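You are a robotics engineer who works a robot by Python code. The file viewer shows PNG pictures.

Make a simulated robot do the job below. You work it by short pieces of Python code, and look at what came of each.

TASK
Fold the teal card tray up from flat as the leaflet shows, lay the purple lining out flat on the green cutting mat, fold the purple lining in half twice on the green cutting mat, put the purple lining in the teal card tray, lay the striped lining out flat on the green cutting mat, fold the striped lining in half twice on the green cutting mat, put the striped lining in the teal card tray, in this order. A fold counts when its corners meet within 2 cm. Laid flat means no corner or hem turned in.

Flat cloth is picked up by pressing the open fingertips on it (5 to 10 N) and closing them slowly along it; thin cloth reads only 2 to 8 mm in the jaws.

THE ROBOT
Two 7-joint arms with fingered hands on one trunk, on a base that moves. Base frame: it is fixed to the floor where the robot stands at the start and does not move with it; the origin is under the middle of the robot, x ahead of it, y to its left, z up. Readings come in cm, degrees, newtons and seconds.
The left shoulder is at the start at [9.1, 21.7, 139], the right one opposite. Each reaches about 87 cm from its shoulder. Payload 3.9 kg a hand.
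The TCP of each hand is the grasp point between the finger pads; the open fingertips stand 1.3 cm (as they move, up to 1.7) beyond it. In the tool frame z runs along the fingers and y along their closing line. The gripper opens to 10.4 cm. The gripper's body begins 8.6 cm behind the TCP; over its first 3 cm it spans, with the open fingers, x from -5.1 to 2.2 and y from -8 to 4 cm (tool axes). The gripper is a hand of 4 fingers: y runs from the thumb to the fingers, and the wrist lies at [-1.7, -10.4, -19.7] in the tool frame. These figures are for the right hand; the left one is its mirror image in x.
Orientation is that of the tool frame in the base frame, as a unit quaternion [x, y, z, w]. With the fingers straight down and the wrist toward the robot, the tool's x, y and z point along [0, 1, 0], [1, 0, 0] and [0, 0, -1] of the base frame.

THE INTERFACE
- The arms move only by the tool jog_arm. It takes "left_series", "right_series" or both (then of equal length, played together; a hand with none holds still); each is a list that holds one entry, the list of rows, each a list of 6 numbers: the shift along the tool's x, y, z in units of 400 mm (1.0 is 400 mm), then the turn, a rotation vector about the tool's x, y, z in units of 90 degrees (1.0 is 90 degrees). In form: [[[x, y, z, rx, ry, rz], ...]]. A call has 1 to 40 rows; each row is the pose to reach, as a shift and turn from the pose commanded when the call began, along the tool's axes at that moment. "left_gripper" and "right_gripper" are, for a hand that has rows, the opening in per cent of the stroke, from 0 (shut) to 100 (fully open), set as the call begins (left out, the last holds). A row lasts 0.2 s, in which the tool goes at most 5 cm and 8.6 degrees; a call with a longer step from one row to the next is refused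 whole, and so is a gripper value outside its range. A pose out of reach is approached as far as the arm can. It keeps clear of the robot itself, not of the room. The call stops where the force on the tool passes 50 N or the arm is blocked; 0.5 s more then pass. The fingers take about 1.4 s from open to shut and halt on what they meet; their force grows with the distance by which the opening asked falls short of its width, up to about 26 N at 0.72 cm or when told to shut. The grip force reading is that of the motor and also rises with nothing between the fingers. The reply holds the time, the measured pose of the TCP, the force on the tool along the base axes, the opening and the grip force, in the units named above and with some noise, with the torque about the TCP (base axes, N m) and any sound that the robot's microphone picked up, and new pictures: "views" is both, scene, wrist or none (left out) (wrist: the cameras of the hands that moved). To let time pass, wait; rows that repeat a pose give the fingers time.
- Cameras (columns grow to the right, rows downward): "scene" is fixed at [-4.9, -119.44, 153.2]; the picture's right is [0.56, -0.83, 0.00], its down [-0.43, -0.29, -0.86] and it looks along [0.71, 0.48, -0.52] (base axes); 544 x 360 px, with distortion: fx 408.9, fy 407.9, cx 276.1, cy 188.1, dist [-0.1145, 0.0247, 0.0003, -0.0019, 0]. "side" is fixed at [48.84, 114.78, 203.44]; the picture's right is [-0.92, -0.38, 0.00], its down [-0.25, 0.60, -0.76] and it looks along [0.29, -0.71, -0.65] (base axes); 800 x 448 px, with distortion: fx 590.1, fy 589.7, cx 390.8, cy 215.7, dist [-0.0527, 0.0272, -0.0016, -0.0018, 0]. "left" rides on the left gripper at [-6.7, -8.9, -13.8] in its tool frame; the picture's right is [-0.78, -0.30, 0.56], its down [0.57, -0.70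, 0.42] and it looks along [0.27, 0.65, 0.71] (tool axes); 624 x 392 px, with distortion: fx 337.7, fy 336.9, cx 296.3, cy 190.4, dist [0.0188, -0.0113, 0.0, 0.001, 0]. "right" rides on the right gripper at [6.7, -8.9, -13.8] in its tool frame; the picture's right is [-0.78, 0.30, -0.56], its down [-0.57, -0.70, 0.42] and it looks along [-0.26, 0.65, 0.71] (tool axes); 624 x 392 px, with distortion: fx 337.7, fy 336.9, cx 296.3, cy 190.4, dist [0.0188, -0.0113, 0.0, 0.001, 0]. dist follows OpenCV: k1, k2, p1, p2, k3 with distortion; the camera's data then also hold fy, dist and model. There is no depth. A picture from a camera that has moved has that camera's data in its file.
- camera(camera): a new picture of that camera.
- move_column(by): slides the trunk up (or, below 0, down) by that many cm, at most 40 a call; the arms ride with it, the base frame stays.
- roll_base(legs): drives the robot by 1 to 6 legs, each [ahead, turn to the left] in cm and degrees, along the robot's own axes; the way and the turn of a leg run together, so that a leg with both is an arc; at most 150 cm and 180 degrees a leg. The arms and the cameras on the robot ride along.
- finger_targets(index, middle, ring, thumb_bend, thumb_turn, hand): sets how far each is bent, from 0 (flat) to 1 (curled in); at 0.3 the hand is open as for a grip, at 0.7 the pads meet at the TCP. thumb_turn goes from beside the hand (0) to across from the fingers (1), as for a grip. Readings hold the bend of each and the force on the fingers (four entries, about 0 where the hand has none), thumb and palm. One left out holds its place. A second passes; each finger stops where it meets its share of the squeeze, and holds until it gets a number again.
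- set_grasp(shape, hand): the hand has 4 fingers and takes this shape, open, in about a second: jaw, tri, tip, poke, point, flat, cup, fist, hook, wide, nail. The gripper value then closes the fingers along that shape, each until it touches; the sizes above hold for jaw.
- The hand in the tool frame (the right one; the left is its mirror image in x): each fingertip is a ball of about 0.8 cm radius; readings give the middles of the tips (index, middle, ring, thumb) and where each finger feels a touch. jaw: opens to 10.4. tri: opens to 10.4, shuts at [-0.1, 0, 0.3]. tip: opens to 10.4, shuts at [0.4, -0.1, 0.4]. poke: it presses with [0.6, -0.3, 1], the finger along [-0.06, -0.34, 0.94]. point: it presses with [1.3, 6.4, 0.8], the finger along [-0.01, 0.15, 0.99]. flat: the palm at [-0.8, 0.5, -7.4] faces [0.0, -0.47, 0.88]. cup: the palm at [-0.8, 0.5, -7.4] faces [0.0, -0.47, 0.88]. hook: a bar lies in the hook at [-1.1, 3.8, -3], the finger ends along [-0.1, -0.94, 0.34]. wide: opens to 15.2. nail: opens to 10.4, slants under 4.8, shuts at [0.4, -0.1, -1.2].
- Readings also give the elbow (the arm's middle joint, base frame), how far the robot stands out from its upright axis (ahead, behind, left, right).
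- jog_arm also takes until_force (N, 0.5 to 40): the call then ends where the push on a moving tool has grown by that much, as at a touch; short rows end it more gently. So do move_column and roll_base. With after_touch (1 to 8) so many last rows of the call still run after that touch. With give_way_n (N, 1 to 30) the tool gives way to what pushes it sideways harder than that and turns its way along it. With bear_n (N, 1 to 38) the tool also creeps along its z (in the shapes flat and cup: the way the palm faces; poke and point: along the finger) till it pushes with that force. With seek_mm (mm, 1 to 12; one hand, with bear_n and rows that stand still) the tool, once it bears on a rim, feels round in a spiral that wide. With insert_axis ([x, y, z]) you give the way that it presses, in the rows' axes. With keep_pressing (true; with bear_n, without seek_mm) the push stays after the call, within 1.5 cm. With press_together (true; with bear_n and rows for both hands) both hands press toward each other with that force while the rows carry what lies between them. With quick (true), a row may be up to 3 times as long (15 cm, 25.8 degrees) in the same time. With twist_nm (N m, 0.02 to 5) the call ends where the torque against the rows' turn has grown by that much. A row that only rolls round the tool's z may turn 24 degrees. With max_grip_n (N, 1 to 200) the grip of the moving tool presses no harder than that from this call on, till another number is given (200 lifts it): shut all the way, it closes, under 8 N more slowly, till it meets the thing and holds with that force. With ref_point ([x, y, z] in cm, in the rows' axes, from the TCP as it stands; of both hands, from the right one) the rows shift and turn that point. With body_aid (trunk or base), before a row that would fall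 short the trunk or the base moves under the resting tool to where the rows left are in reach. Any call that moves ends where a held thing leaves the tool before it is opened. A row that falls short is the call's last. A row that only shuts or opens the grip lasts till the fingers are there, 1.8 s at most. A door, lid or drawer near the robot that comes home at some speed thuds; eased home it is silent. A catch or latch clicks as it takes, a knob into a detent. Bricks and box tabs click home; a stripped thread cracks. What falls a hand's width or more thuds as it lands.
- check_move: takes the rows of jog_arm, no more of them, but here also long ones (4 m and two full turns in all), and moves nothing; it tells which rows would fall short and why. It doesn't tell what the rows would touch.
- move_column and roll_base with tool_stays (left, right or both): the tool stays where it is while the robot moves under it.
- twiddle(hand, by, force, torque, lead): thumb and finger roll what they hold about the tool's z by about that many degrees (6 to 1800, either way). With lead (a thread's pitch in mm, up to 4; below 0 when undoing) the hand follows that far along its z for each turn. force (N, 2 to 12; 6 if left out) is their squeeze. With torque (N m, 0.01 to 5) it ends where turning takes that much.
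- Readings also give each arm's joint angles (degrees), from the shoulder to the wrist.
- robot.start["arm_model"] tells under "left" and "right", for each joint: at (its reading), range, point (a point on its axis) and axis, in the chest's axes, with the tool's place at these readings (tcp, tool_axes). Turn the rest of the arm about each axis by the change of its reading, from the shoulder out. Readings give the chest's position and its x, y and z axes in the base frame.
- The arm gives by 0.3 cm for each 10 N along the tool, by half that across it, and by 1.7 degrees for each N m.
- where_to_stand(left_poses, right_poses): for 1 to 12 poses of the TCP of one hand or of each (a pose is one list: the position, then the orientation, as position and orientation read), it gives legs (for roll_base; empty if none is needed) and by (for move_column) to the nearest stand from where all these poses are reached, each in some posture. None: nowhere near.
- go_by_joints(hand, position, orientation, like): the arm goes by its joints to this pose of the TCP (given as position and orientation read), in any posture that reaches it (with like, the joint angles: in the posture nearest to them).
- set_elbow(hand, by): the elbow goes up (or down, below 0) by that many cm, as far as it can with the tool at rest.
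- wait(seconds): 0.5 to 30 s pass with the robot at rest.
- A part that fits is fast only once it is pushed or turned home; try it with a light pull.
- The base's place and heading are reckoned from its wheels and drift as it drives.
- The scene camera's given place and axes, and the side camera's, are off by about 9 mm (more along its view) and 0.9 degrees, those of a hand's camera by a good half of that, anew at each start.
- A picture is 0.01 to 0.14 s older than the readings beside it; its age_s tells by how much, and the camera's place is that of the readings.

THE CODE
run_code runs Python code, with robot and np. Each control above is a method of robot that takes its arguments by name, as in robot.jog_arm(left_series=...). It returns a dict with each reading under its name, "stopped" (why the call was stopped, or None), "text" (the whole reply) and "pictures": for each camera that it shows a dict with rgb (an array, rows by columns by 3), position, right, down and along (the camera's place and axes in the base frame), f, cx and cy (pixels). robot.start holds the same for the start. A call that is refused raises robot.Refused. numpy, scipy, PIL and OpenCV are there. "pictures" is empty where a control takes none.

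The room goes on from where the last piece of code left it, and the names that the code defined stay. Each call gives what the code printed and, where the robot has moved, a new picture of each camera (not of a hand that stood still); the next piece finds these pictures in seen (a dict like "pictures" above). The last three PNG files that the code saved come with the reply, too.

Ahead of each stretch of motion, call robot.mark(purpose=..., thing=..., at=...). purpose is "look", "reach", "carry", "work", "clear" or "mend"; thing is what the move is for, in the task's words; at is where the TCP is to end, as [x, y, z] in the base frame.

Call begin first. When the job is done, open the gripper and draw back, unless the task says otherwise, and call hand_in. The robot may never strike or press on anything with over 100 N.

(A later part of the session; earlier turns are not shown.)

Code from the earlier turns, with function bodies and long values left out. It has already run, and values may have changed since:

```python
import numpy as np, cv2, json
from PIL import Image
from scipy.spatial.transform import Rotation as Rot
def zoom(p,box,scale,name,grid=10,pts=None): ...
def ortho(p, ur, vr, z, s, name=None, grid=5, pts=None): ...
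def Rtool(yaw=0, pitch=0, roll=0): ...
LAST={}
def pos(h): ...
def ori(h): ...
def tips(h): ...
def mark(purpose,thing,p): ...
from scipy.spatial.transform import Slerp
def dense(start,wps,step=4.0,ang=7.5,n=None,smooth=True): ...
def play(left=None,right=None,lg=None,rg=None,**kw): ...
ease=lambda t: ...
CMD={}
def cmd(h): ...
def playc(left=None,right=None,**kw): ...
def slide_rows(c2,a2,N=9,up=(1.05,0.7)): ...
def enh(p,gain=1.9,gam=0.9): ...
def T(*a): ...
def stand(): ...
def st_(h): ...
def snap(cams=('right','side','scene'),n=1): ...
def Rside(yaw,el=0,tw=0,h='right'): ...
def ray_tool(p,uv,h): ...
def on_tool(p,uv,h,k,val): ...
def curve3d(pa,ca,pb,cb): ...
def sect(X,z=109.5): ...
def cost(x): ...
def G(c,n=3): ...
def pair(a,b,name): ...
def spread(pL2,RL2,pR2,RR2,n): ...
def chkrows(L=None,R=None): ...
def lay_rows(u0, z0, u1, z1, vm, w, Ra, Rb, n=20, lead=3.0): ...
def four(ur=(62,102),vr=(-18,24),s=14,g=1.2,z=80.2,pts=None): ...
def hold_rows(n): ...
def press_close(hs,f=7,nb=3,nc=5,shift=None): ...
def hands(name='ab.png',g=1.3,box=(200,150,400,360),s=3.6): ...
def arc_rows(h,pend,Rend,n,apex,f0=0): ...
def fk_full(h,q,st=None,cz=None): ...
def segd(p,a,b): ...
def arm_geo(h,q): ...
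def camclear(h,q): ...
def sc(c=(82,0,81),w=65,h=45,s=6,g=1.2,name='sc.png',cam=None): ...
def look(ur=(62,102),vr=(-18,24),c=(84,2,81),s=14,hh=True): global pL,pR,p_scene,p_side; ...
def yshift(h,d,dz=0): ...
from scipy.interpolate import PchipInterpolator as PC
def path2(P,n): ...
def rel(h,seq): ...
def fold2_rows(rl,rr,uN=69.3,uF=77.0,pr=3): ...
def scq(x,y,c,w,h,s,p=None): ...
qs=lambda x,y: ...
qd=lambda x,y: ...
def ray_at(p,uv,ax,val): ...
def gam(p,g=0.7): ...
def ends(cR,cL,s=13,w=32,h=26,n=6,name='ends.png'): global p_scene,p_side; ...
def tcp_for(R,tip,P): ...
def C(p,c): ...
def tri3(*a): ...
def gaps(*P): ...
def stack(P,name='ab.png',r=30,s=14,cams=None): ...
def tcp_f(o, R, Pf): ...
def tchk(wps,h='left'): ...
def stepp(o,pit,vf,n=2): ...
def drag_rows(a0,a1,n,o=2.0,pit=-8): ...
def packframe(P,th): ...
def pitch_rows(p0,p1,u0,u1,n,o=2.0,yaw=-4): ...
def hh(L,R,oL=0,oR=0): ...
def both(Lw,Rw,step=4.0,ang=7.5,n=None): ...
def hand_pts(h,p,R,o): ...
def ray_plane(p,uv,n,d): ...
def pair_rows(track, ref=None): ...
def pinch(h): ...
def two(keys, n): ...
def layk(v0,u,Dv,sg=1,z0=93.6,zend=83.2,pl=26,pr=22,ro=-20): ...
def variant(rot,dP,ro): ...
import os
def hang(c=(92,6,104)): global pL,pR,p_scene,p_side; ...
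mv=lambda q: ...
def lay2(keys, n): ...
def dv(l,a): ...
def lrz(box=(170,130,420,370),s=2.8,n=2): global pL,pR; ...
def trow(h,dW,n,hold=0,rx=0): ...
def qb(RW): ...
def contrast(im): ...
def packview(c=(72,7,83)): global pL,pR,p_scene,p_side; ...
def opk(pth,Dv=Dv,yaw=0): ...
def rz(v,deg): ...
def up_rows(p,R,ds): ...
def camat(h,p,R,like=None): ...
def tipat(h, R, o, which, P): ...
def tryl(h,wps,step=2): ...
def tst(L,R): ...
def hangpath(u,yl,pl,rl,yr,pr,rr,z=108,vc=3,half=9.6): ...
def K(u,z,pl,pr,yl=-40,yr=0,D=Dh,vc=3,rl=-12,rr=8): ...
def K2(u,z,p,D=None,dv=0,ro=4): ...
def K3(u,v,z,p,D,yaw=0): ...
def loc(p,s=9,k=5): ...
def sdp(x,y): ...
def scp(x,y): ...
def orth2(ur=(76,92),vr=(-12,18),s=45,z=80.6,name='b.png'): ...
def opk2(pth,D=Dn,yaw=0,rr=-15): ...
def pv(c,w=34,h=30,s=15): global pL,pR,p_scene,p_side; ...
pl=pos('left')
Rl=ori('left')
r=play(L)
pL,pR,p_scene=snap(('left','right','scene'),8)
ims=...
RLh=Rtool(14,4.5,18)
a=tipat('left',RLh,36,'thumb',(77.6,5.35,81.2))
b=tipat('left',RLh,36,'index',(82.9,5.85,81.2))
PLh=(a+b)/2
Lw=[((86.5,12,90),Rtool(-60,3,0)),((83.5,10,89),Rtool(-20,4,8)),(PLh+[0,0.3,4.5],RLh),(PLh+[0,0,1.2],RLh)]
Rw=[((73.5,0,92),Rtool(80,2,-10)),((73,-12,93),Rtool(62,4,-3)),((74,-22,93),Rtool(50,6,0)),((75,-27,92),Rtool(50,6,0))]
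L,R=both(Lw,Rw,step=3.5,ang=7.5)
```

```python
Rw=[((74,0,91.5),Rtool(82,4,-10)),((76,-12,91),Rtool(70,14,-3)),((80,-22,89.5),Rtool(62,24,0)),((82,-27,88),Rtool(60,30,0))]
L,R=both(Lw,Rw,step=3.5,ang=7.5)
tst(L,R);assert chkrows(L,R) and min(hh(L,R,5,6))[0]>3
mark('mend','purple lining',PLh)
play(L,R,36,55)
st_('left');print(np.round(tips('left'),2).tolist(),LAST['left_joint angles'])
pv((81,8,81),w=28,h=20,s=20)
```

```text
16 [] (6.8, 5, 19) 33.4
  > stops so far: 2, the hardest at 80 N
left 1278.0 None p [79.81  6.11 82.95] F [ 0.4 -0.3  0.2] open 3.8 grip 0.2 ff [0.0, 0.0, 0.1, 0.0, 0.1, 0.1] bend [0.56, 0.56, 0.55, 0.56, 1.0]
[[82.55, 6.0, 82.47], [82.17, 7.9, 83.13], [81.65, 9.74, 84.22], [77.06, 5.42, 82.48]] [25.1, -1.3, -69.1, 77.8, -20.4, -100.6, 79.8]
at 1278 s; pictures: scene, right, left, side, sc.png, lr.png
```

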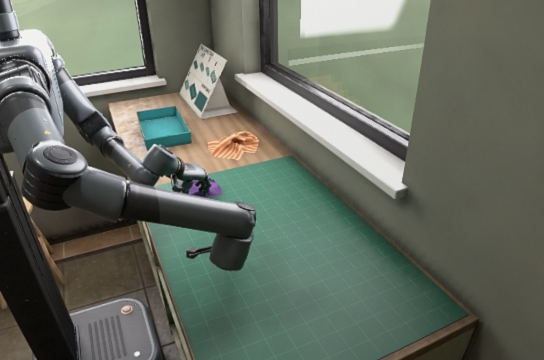

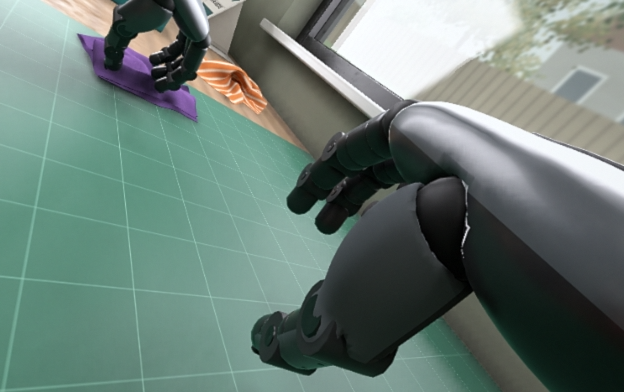

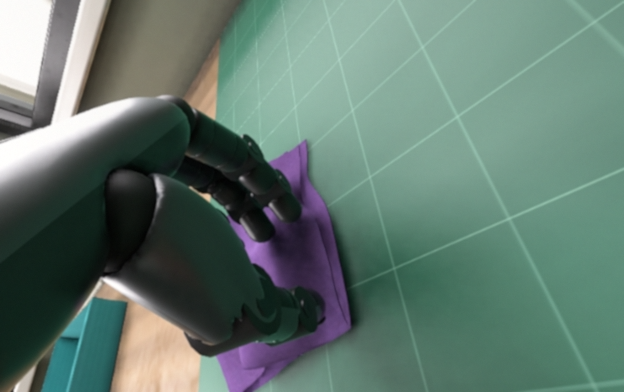

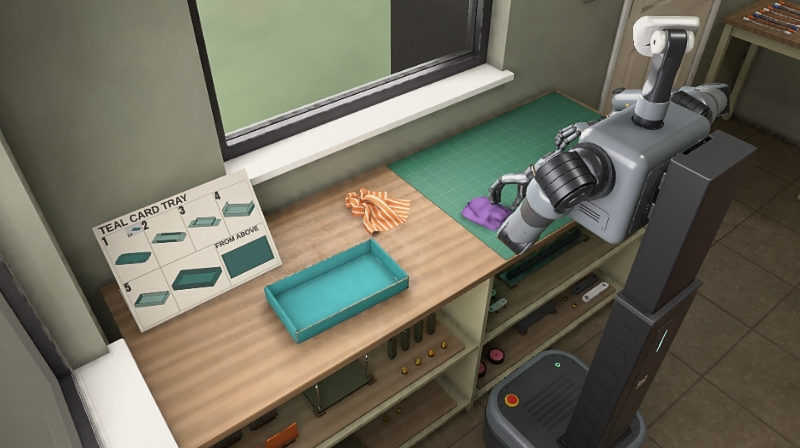

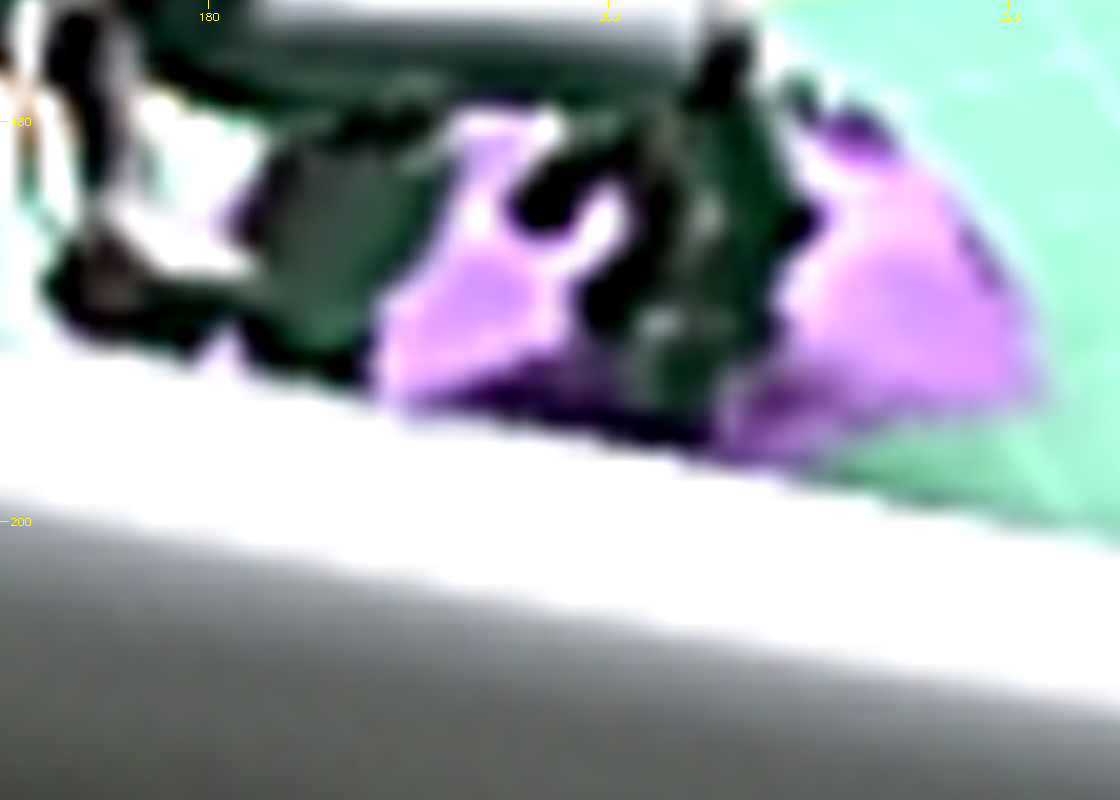

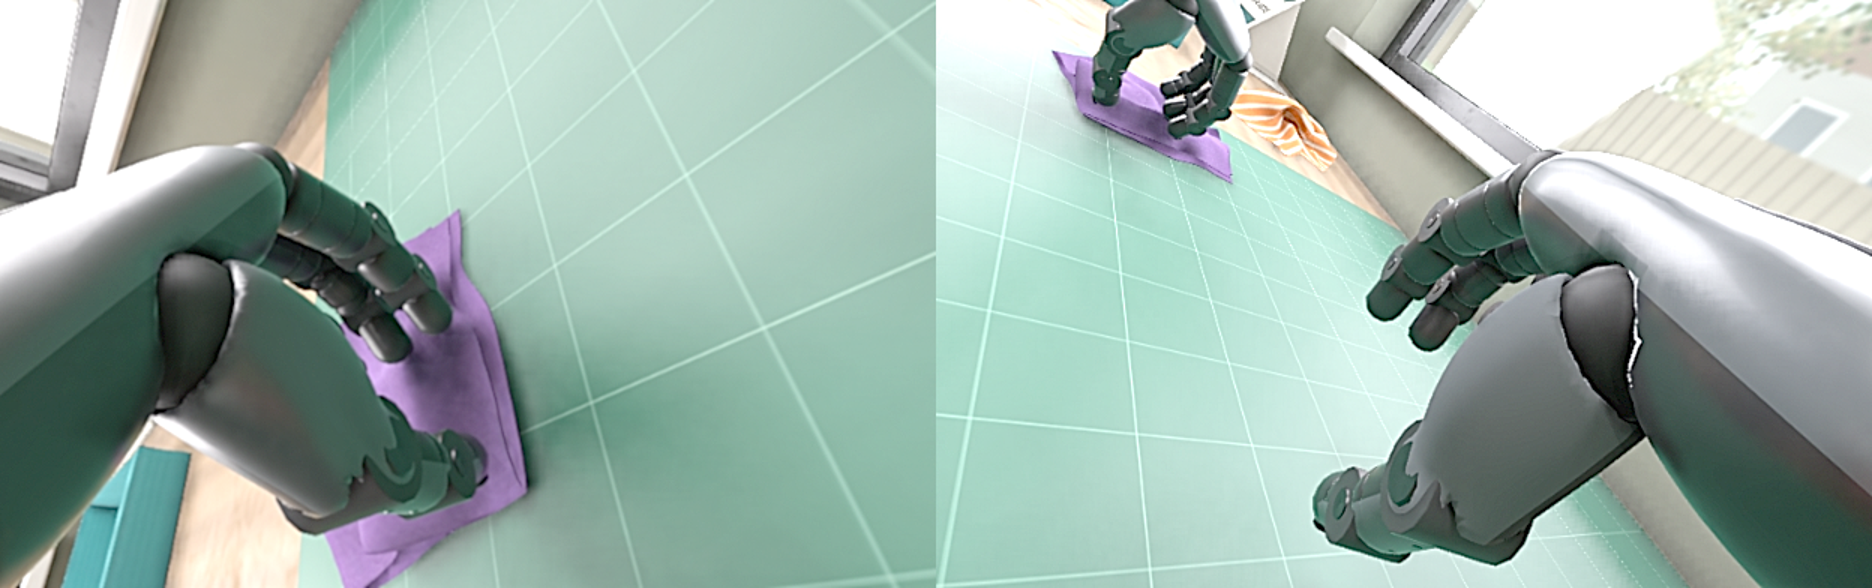

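```python
c0=cmd('left')[0];err=PLh+[0,0,1.2]-pos('left');print(c0,err)
L=dense(cmd('left'),[(c0+[0.35,-0.12,-1.05],RLh)],step=0.5);play(L)
press_close(('left',),6,3,8)
print(np.round(tips('left'),2).tolist())
pL,pR,p_side=snap(('left','right','side'),3)
zoom(gam(enh(pL,1.3),.7),(200,110,420,392),4,'a_.png',20);zoom(gam(enh(pR,1.3),.7),(60,0,230,140),6,'b_.png',20);pair('a_.png','b_.png','b.png');os.remove('a_.png');os.remove('b_.png')
```

```text
[79.80855195  6.10857891 82.95      ] [ 0.33062676 -0.20843923 -0.10631113]
  > stops so far: 2, the hardest at 80 N
  > stops so far: 2, the hardest at 80 N
left 1279.8 None p [80.43  5.74 81.95] F [ 0.2 -0.8  5.8] open 3.8 grip 0.1 ff [0.0, 0.0, 0.1, 0.0, 1.7, 0.1] bend [0.56, 0.56, 0.55, 0.56, 1.0]
  > stops so far: 2, the hardest at 80 N
left 1281.9 None p [80.43  5.93 81.78] F [-1.1  1.2  6.3] open 0.24 grip 25.9 ff [0.0, 0.0, 0.0, 0.0, 0.0, 0.0] bend [0.7, 0.7, 0.71, 0.7, 1.0]
[[81.71, 5.55, 81.34], [80.75, 7.21, 81.8], [79.93, 8.81, 82.8], [79.65, 5.87, 81.42]]
at 1282 s; pictures: scene, left, side, b.png
```

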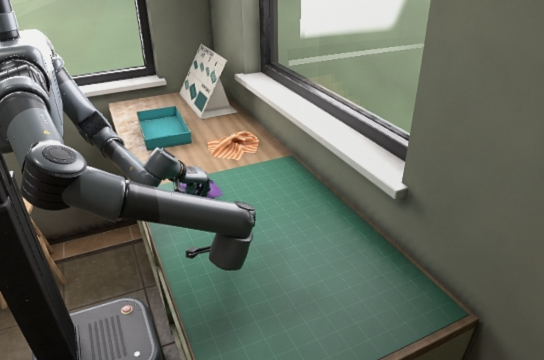

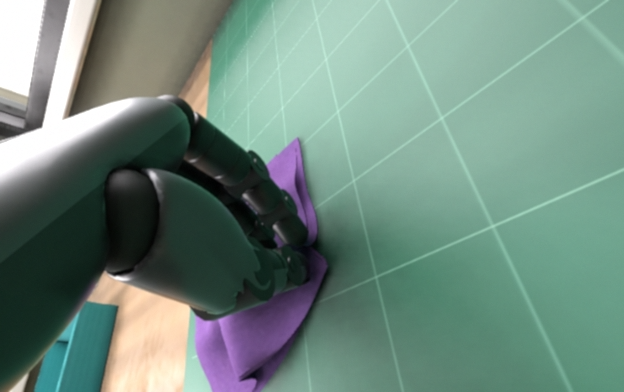

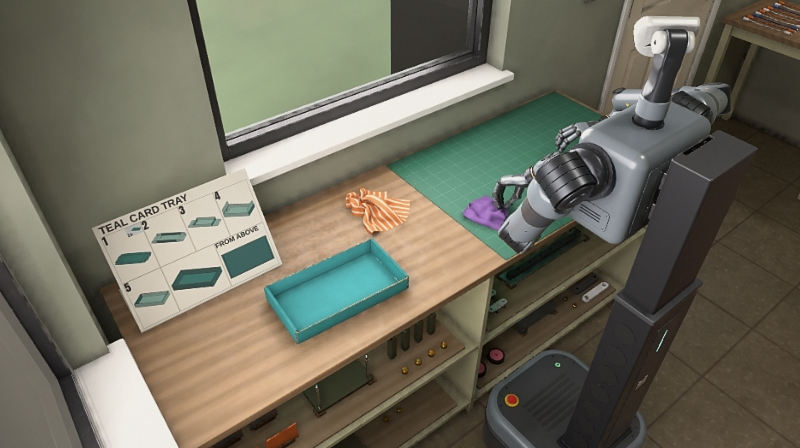

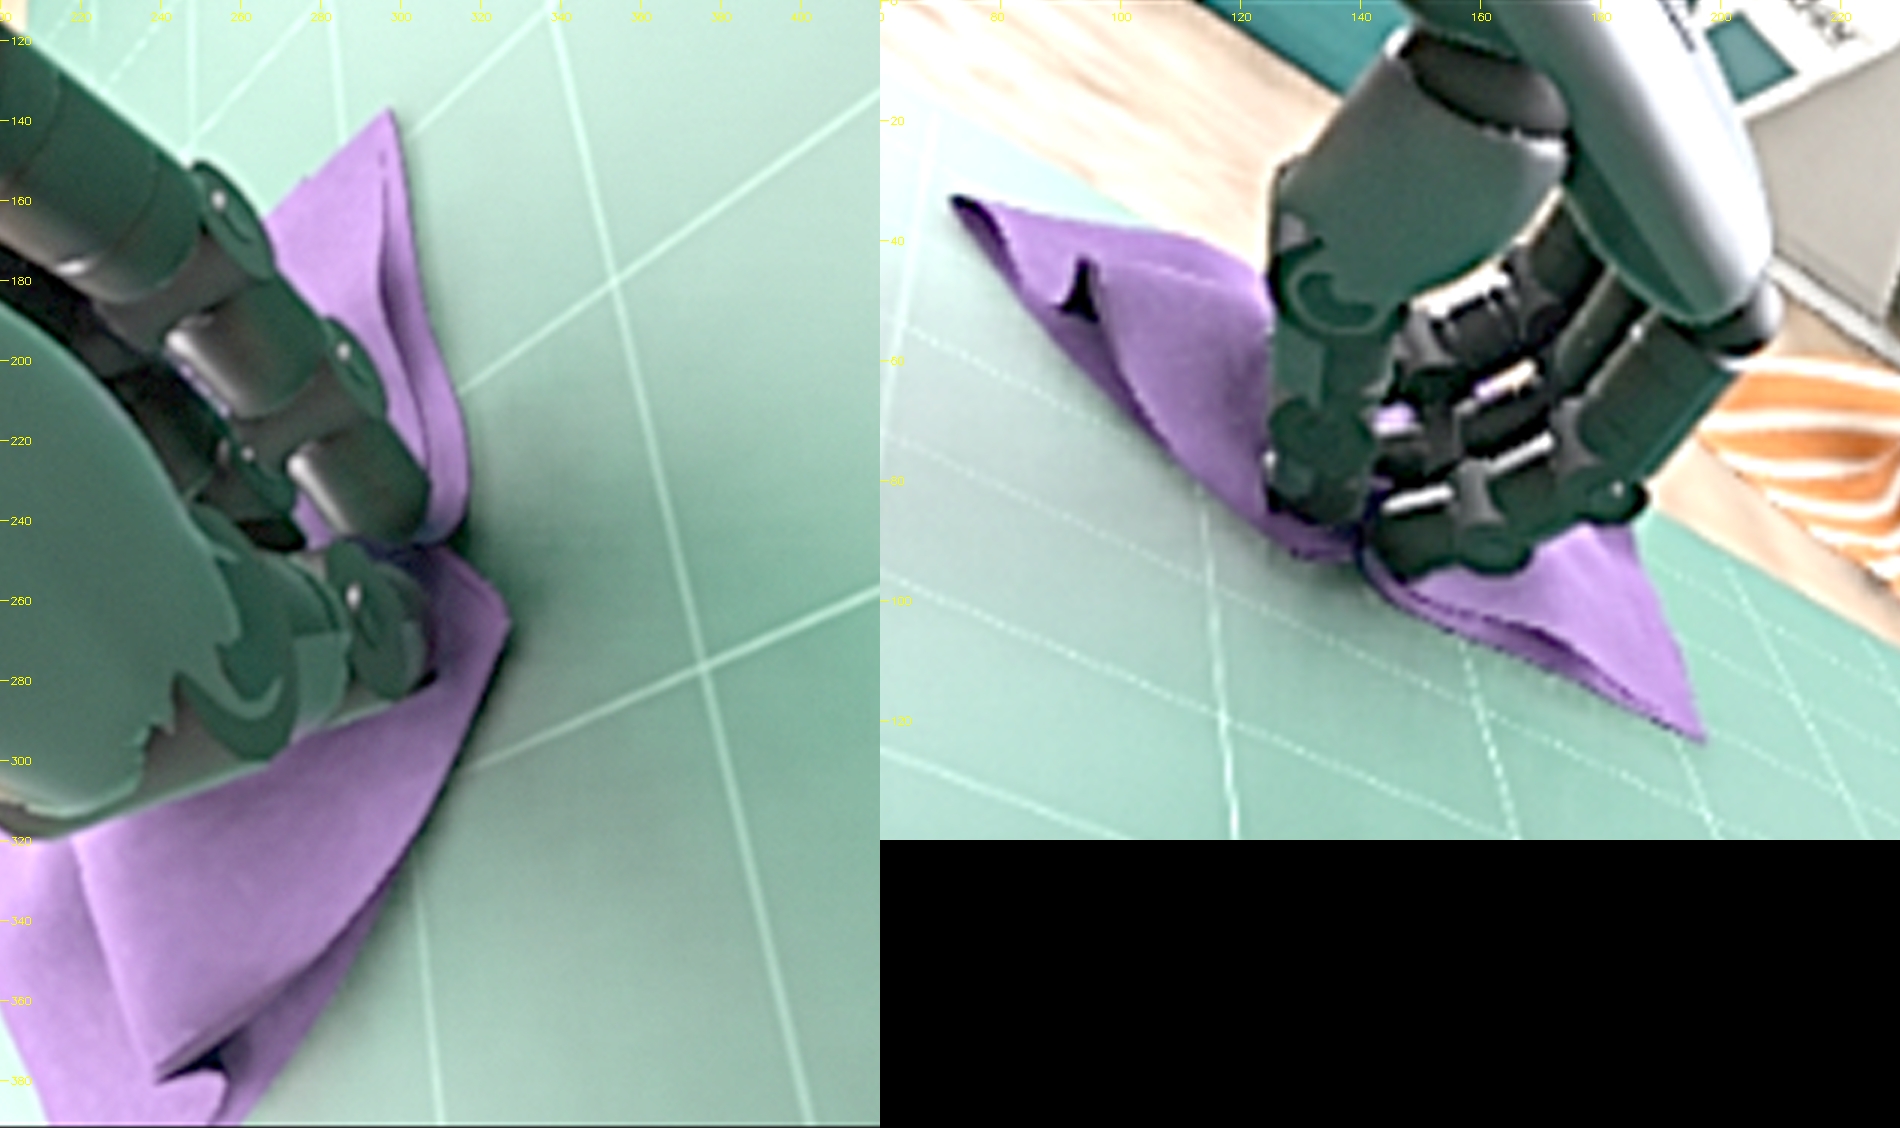

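```python
CMD['left']=None
pl=pos('left')
L=dense(cmd('left'),[(pl+[0,0.2,1.5],RLh),(pl+[0,1.8,5],Rtool(12,4,10))],step=1.0)
assert chkrows(L);mark('mend','purple lining',pl+[0,1.8,5]);play(L);st_('left')
pL,pR,p_side=snap(('left','right','side'),3)
zoom(gam(enh(pL,1.3),.7),(150,110,450,392),3.6,'a_.png',20);zoom(gam(enh(pR,1.3),.7),(60,0,230,140),5,'b_.png',20);pair('a_.png','b_.png','b.png');os.remove('a_.png');os.remove('b_.png')
sc((81,11,83),w=32,h=26,s=14,g=1.4,cam=p_side,name='sd.png')
```

```text
> stops so far: 2, the hardest at 80 N
left 1283.9 None p [80.32  7.74 86.83] F [0.5 0.7 0.3] open 0.0 grip 26.0 ff [0.1, 0.0, 0.0, 0.0, 0.1, 0.1] bend [0.7, 0.69, 0.72, 0.71, 1.0]
at 1284 s; pictures: scene, left, side, b.png, sd.png
```

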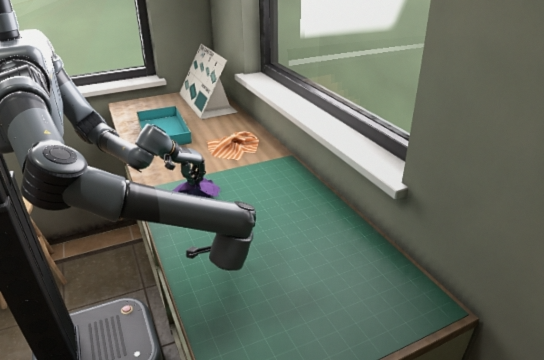

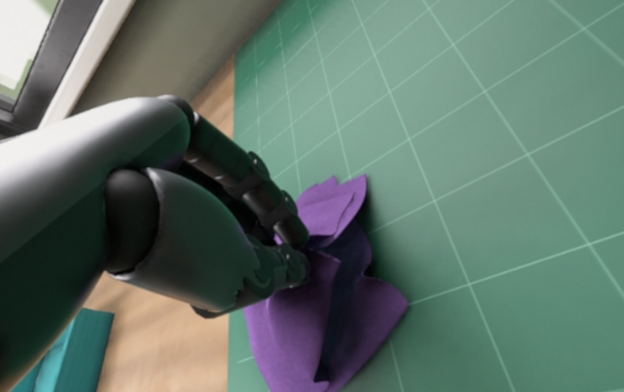

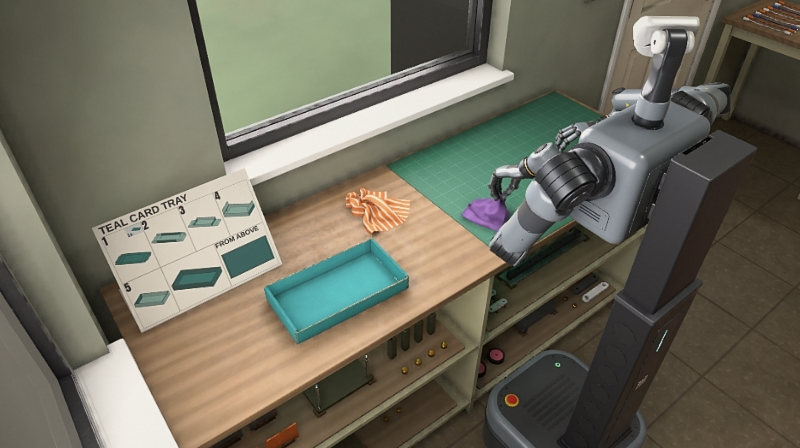

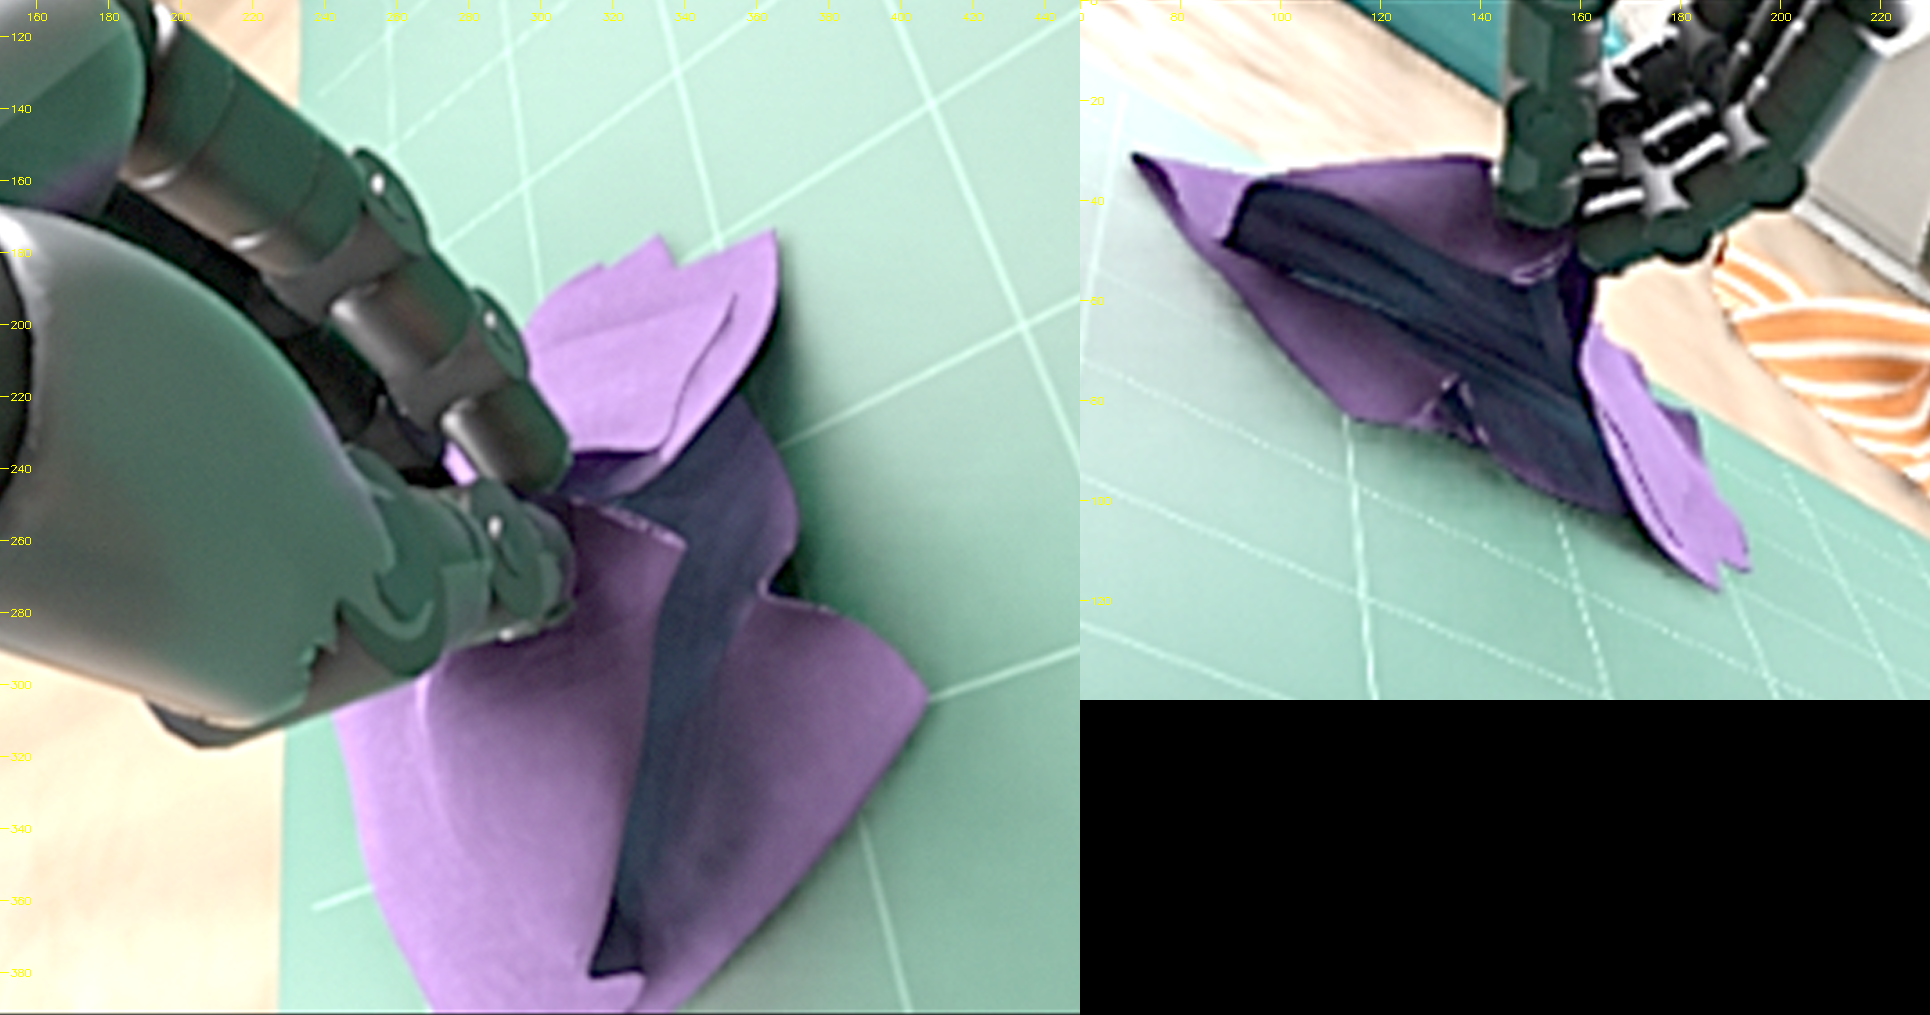

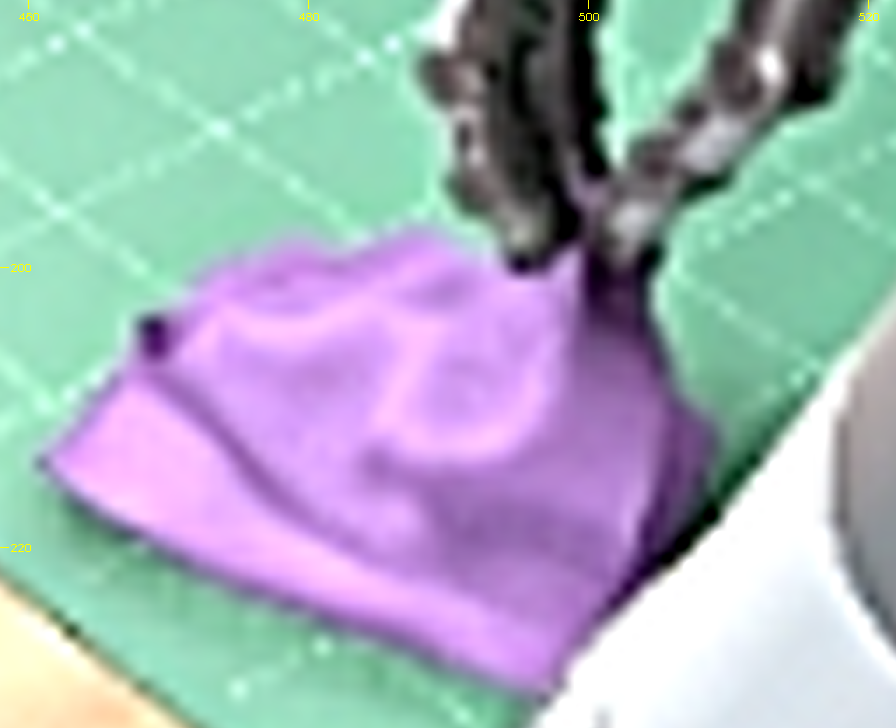

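```python
Lw=[((80.6,11.5,91.5),Rtool(10,4,0)),((81.5,15,98),Rtool(8,5,-14)),((83,15.5,106.5),Rtool(6,6,-25))]
L=dense(cmd('left'),Lw,step=2.0,ang=5)
assert chkrows(L);mark('mend','purple lining',(83,15.5,106.5));play(L);st_('left');print(LAST['left_joint angles'])
pL,pR,p_side,p_scene=snap(('left','right','side','scene'),4)
sc((82,15,94),w=40,h=50,s=9,g=1.6);sc((82,15,94),w=40,h=50,s=9,g=1.4,name='sd.png',cam=p_side);pair('sc.png','sd.png','a.png');os.remove('sc.png');os.remove('sd.png')
Image.fromarray(np.hstack([gam(enh(pL,1.2),.7)['rgb'],gam(enh(pR,1.2),.75)['rgb']])).resize((1872,588)).save('lr.png')
```

```text
> stops so far: 2, the hardest at 80 N
left 1286.8 None p [ 83.23  15.65 106.43] F [ 1.   0.  -0.7] open 0.0 grip 25.9 ff [0.0, 0.0, 0.1, 0.0, 0.1, 0.0] bend [0.7, 0.69, 0.72, 0.71, 1.0]
[12.2, 23.9, -36.3, 136.4, 4.7, -85.7, 64.9]
at 1288 s; pictures: scene, left, side, a.png, lr.png
```

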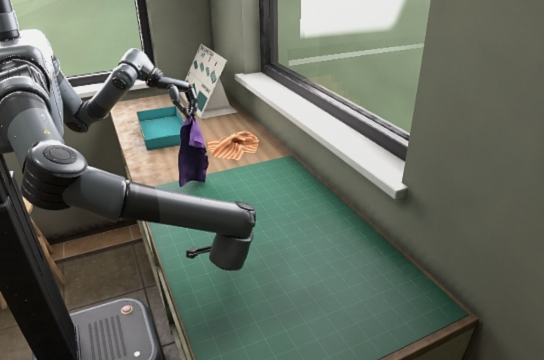

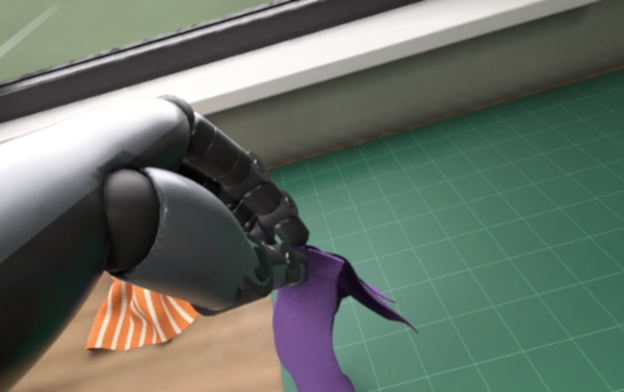

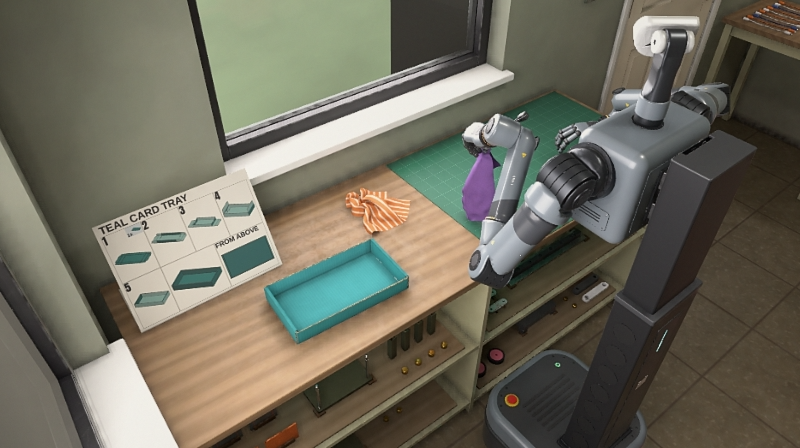

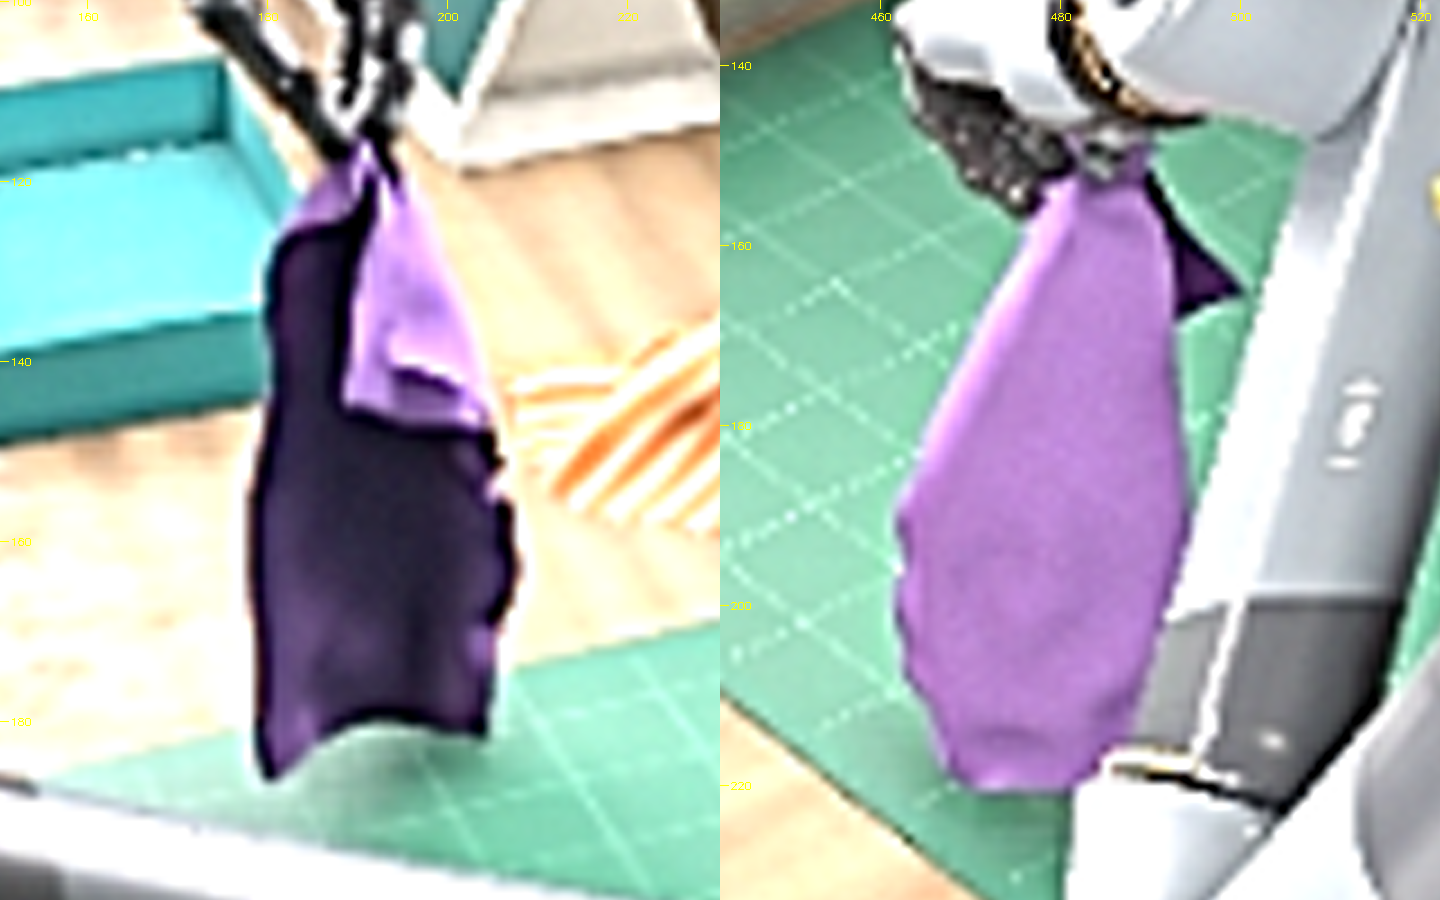

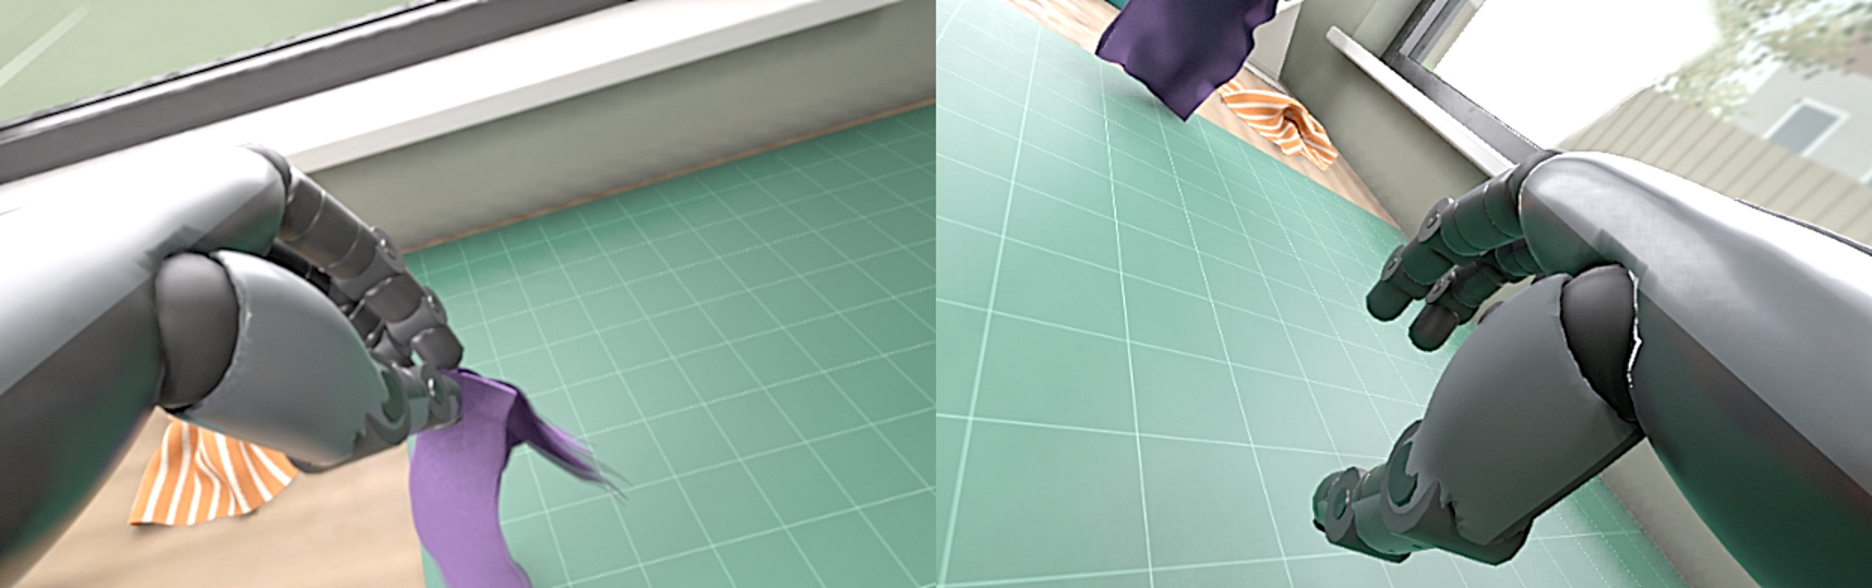

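```python
pL,pR,p_side,p_scene=snap(('left','right','side','scene'),4)
print('near',T((pR,(107,56)),(p_scene,(180,186.5))),'far',T((pR,(167,120)),(p_scene,(204.5,182))))
print('wing',T((pL,(418,332)),(p_scene,(188.3,145)),(p_side,(500.5,165.5))),T((pL,(396,303)),(p_scene,(193.5,141.5))),'nearcorner',T((pL,(343,260)),(p_scene,(181,127))))
zoom(gam(enh(pR,1.3),.7),(80,0,260,140),6,'b.png',20)
```

```text
near (array([78.5, 20.3, 78. ]), array([[-5. , -2.9],
       [ 1.9, -0.3]])) far (array([89.9, 22.8, 73.8]), array([[ -7.8, -15. ],
       [  6.6,   3.7]]))
wing (array([80.4,  9.5, 98.7]), array([[ 2.7,  0.6],
       [ 0.4, -0.6],
       [-0.1,  0.6]])) (array([82.3, 10.2, 99. ]), array([[ 0.6,  1.7],
       [ 0.3, -0.2]])) nearcorner (array([ 81. ,  12.9, 104.4]), array([[12.5, 34.4],
       [ 4.2, -3.8]]))
at 1288 s; pictures: b.png
```

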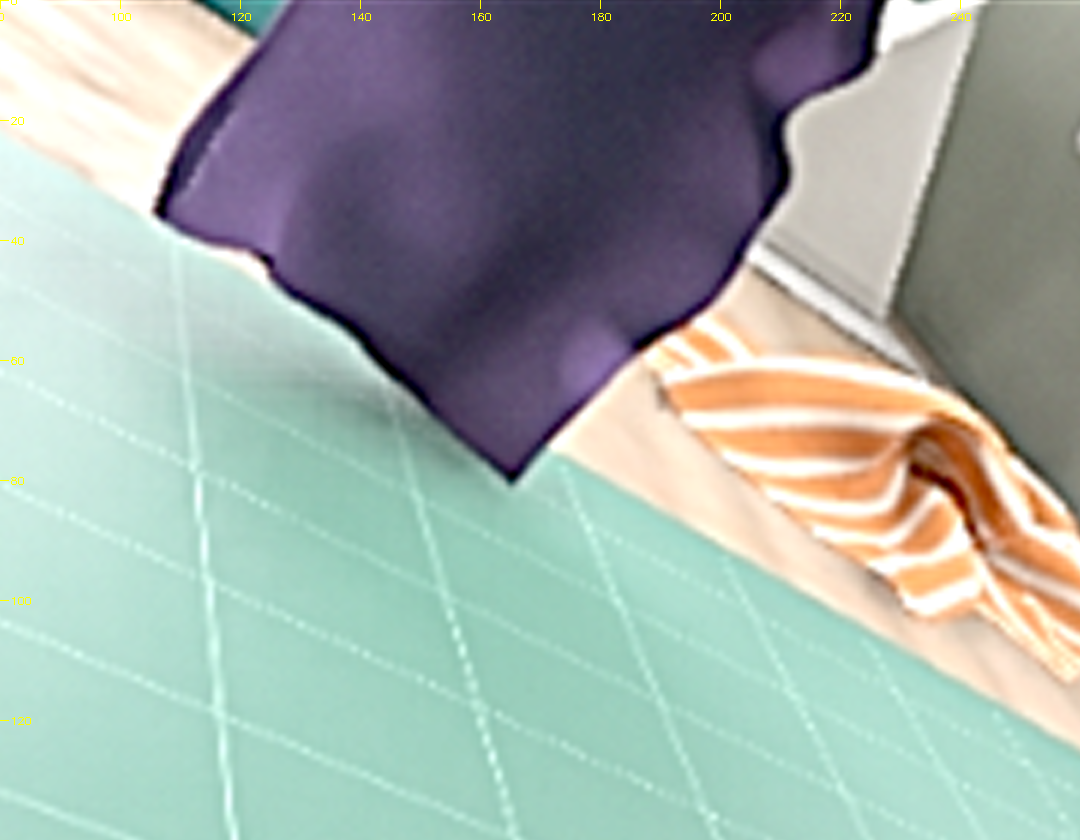

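```python
print('near',T((pR,(106,36)),(p_scene,(180,186.5))),'far',T((pR,(165,80.5)),(p_scene,(204.5,182))))
print(T((pR,(165,80.5)),(p_scene,(204.5,182)),(p_side,(468,220))))
```

```text
near (array([76.7, 13. , 82.4]), array([[-1.6, -0.8],
       [ 0.5, -0.1]])) far (array([85.8, 15.1, 80.5]), array([[-1.2, -1.2],
       [ 0.6,  0.1]]))
(array([85.7, 16.9, 79.2]), array([[-8.1,  0.6],
       [-0.8,  1. ],
       [-2.4, -4.4]]))
at 1288 s; pictures: none, as the robot has not moved
```

```python
def spl(h,wps,n):
    p0,R0=cmd(h);P=np.array([p0]+[w[0] for w in wps],float);RR=Rot.concatenate([R0]+[w[1] for w in wps])
    s=np.r_[0,np.cumsum(np.maximum(np.maximum(np.linalg.norm(np.diff(P,axis=0),axis=1),np.degrees((RR[:-1].inv()*RR[1:]).magnitude())/2.6),0.3))]
    f=PC(s,P);sl=Slerp(s,RR)
    return [(f(t),sl(t)) for t in [min(s[-1],s[-1]*(0.4*ease(k/n)+0.6*k/n)) for k in range(1,n+1)]]
Lw=[((83.2,9,108.3),Rtool(6,6,-25)),((83.2,1.5,108),Rtool(6,6,-25))]
L=spl('left',Lw,11);assert chkrows(L);mark('work','purple lining',(83.2,16.5,94))
play(L+[L[-1]]*2)
Lw=[((83.2,3.5,106),Rtool(6,6,-25)),((83.2,8,102.5),Rtool(6,6,-25)),((83.2,13,98.3),Rtool(6,6,-25)),((83.2,16.5,94.3),Rtool(6,6,-25))]
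L=spl('left',Lw,16);assert chkrows(L);play(L);st_('left')
pL,pR,p_side,p_scene=snap(('left','right','side','scene'),4)
sc((82,10,86),w=40,h=40,s=10,g=1.6);sc((82,10,86),w=40,h=40,s=10,g=1.4,name='sd.png',cam=p_side);pair('sc.png','sd.png','a.png');os.remove('sc.png');os.remove('sd.png')
Image.fromarray(np.hstack([gam(enh(pL,1.2),.7)['rgb'],gam(enh(pR,1.2),.75)['rgb']])).resize((1872,588)).save('lr.png')
```

```text
> stops so far: 2, the hardest at 80 N
  > stops so far: 2, the hardest at 80 N
left 1295.1 None p [83.13 16.45 94.31] F [-0.2  0.3  0.2] open 0.0 grip 26.2 ff [0.0, 0.1, 0.0, 0.1, 0.0, 0.0] bend [0.7, 0.69, 0.72, 0.7, 1.0]
at 1295 s; pictures: scene, left, side, a.png, lr.png
```

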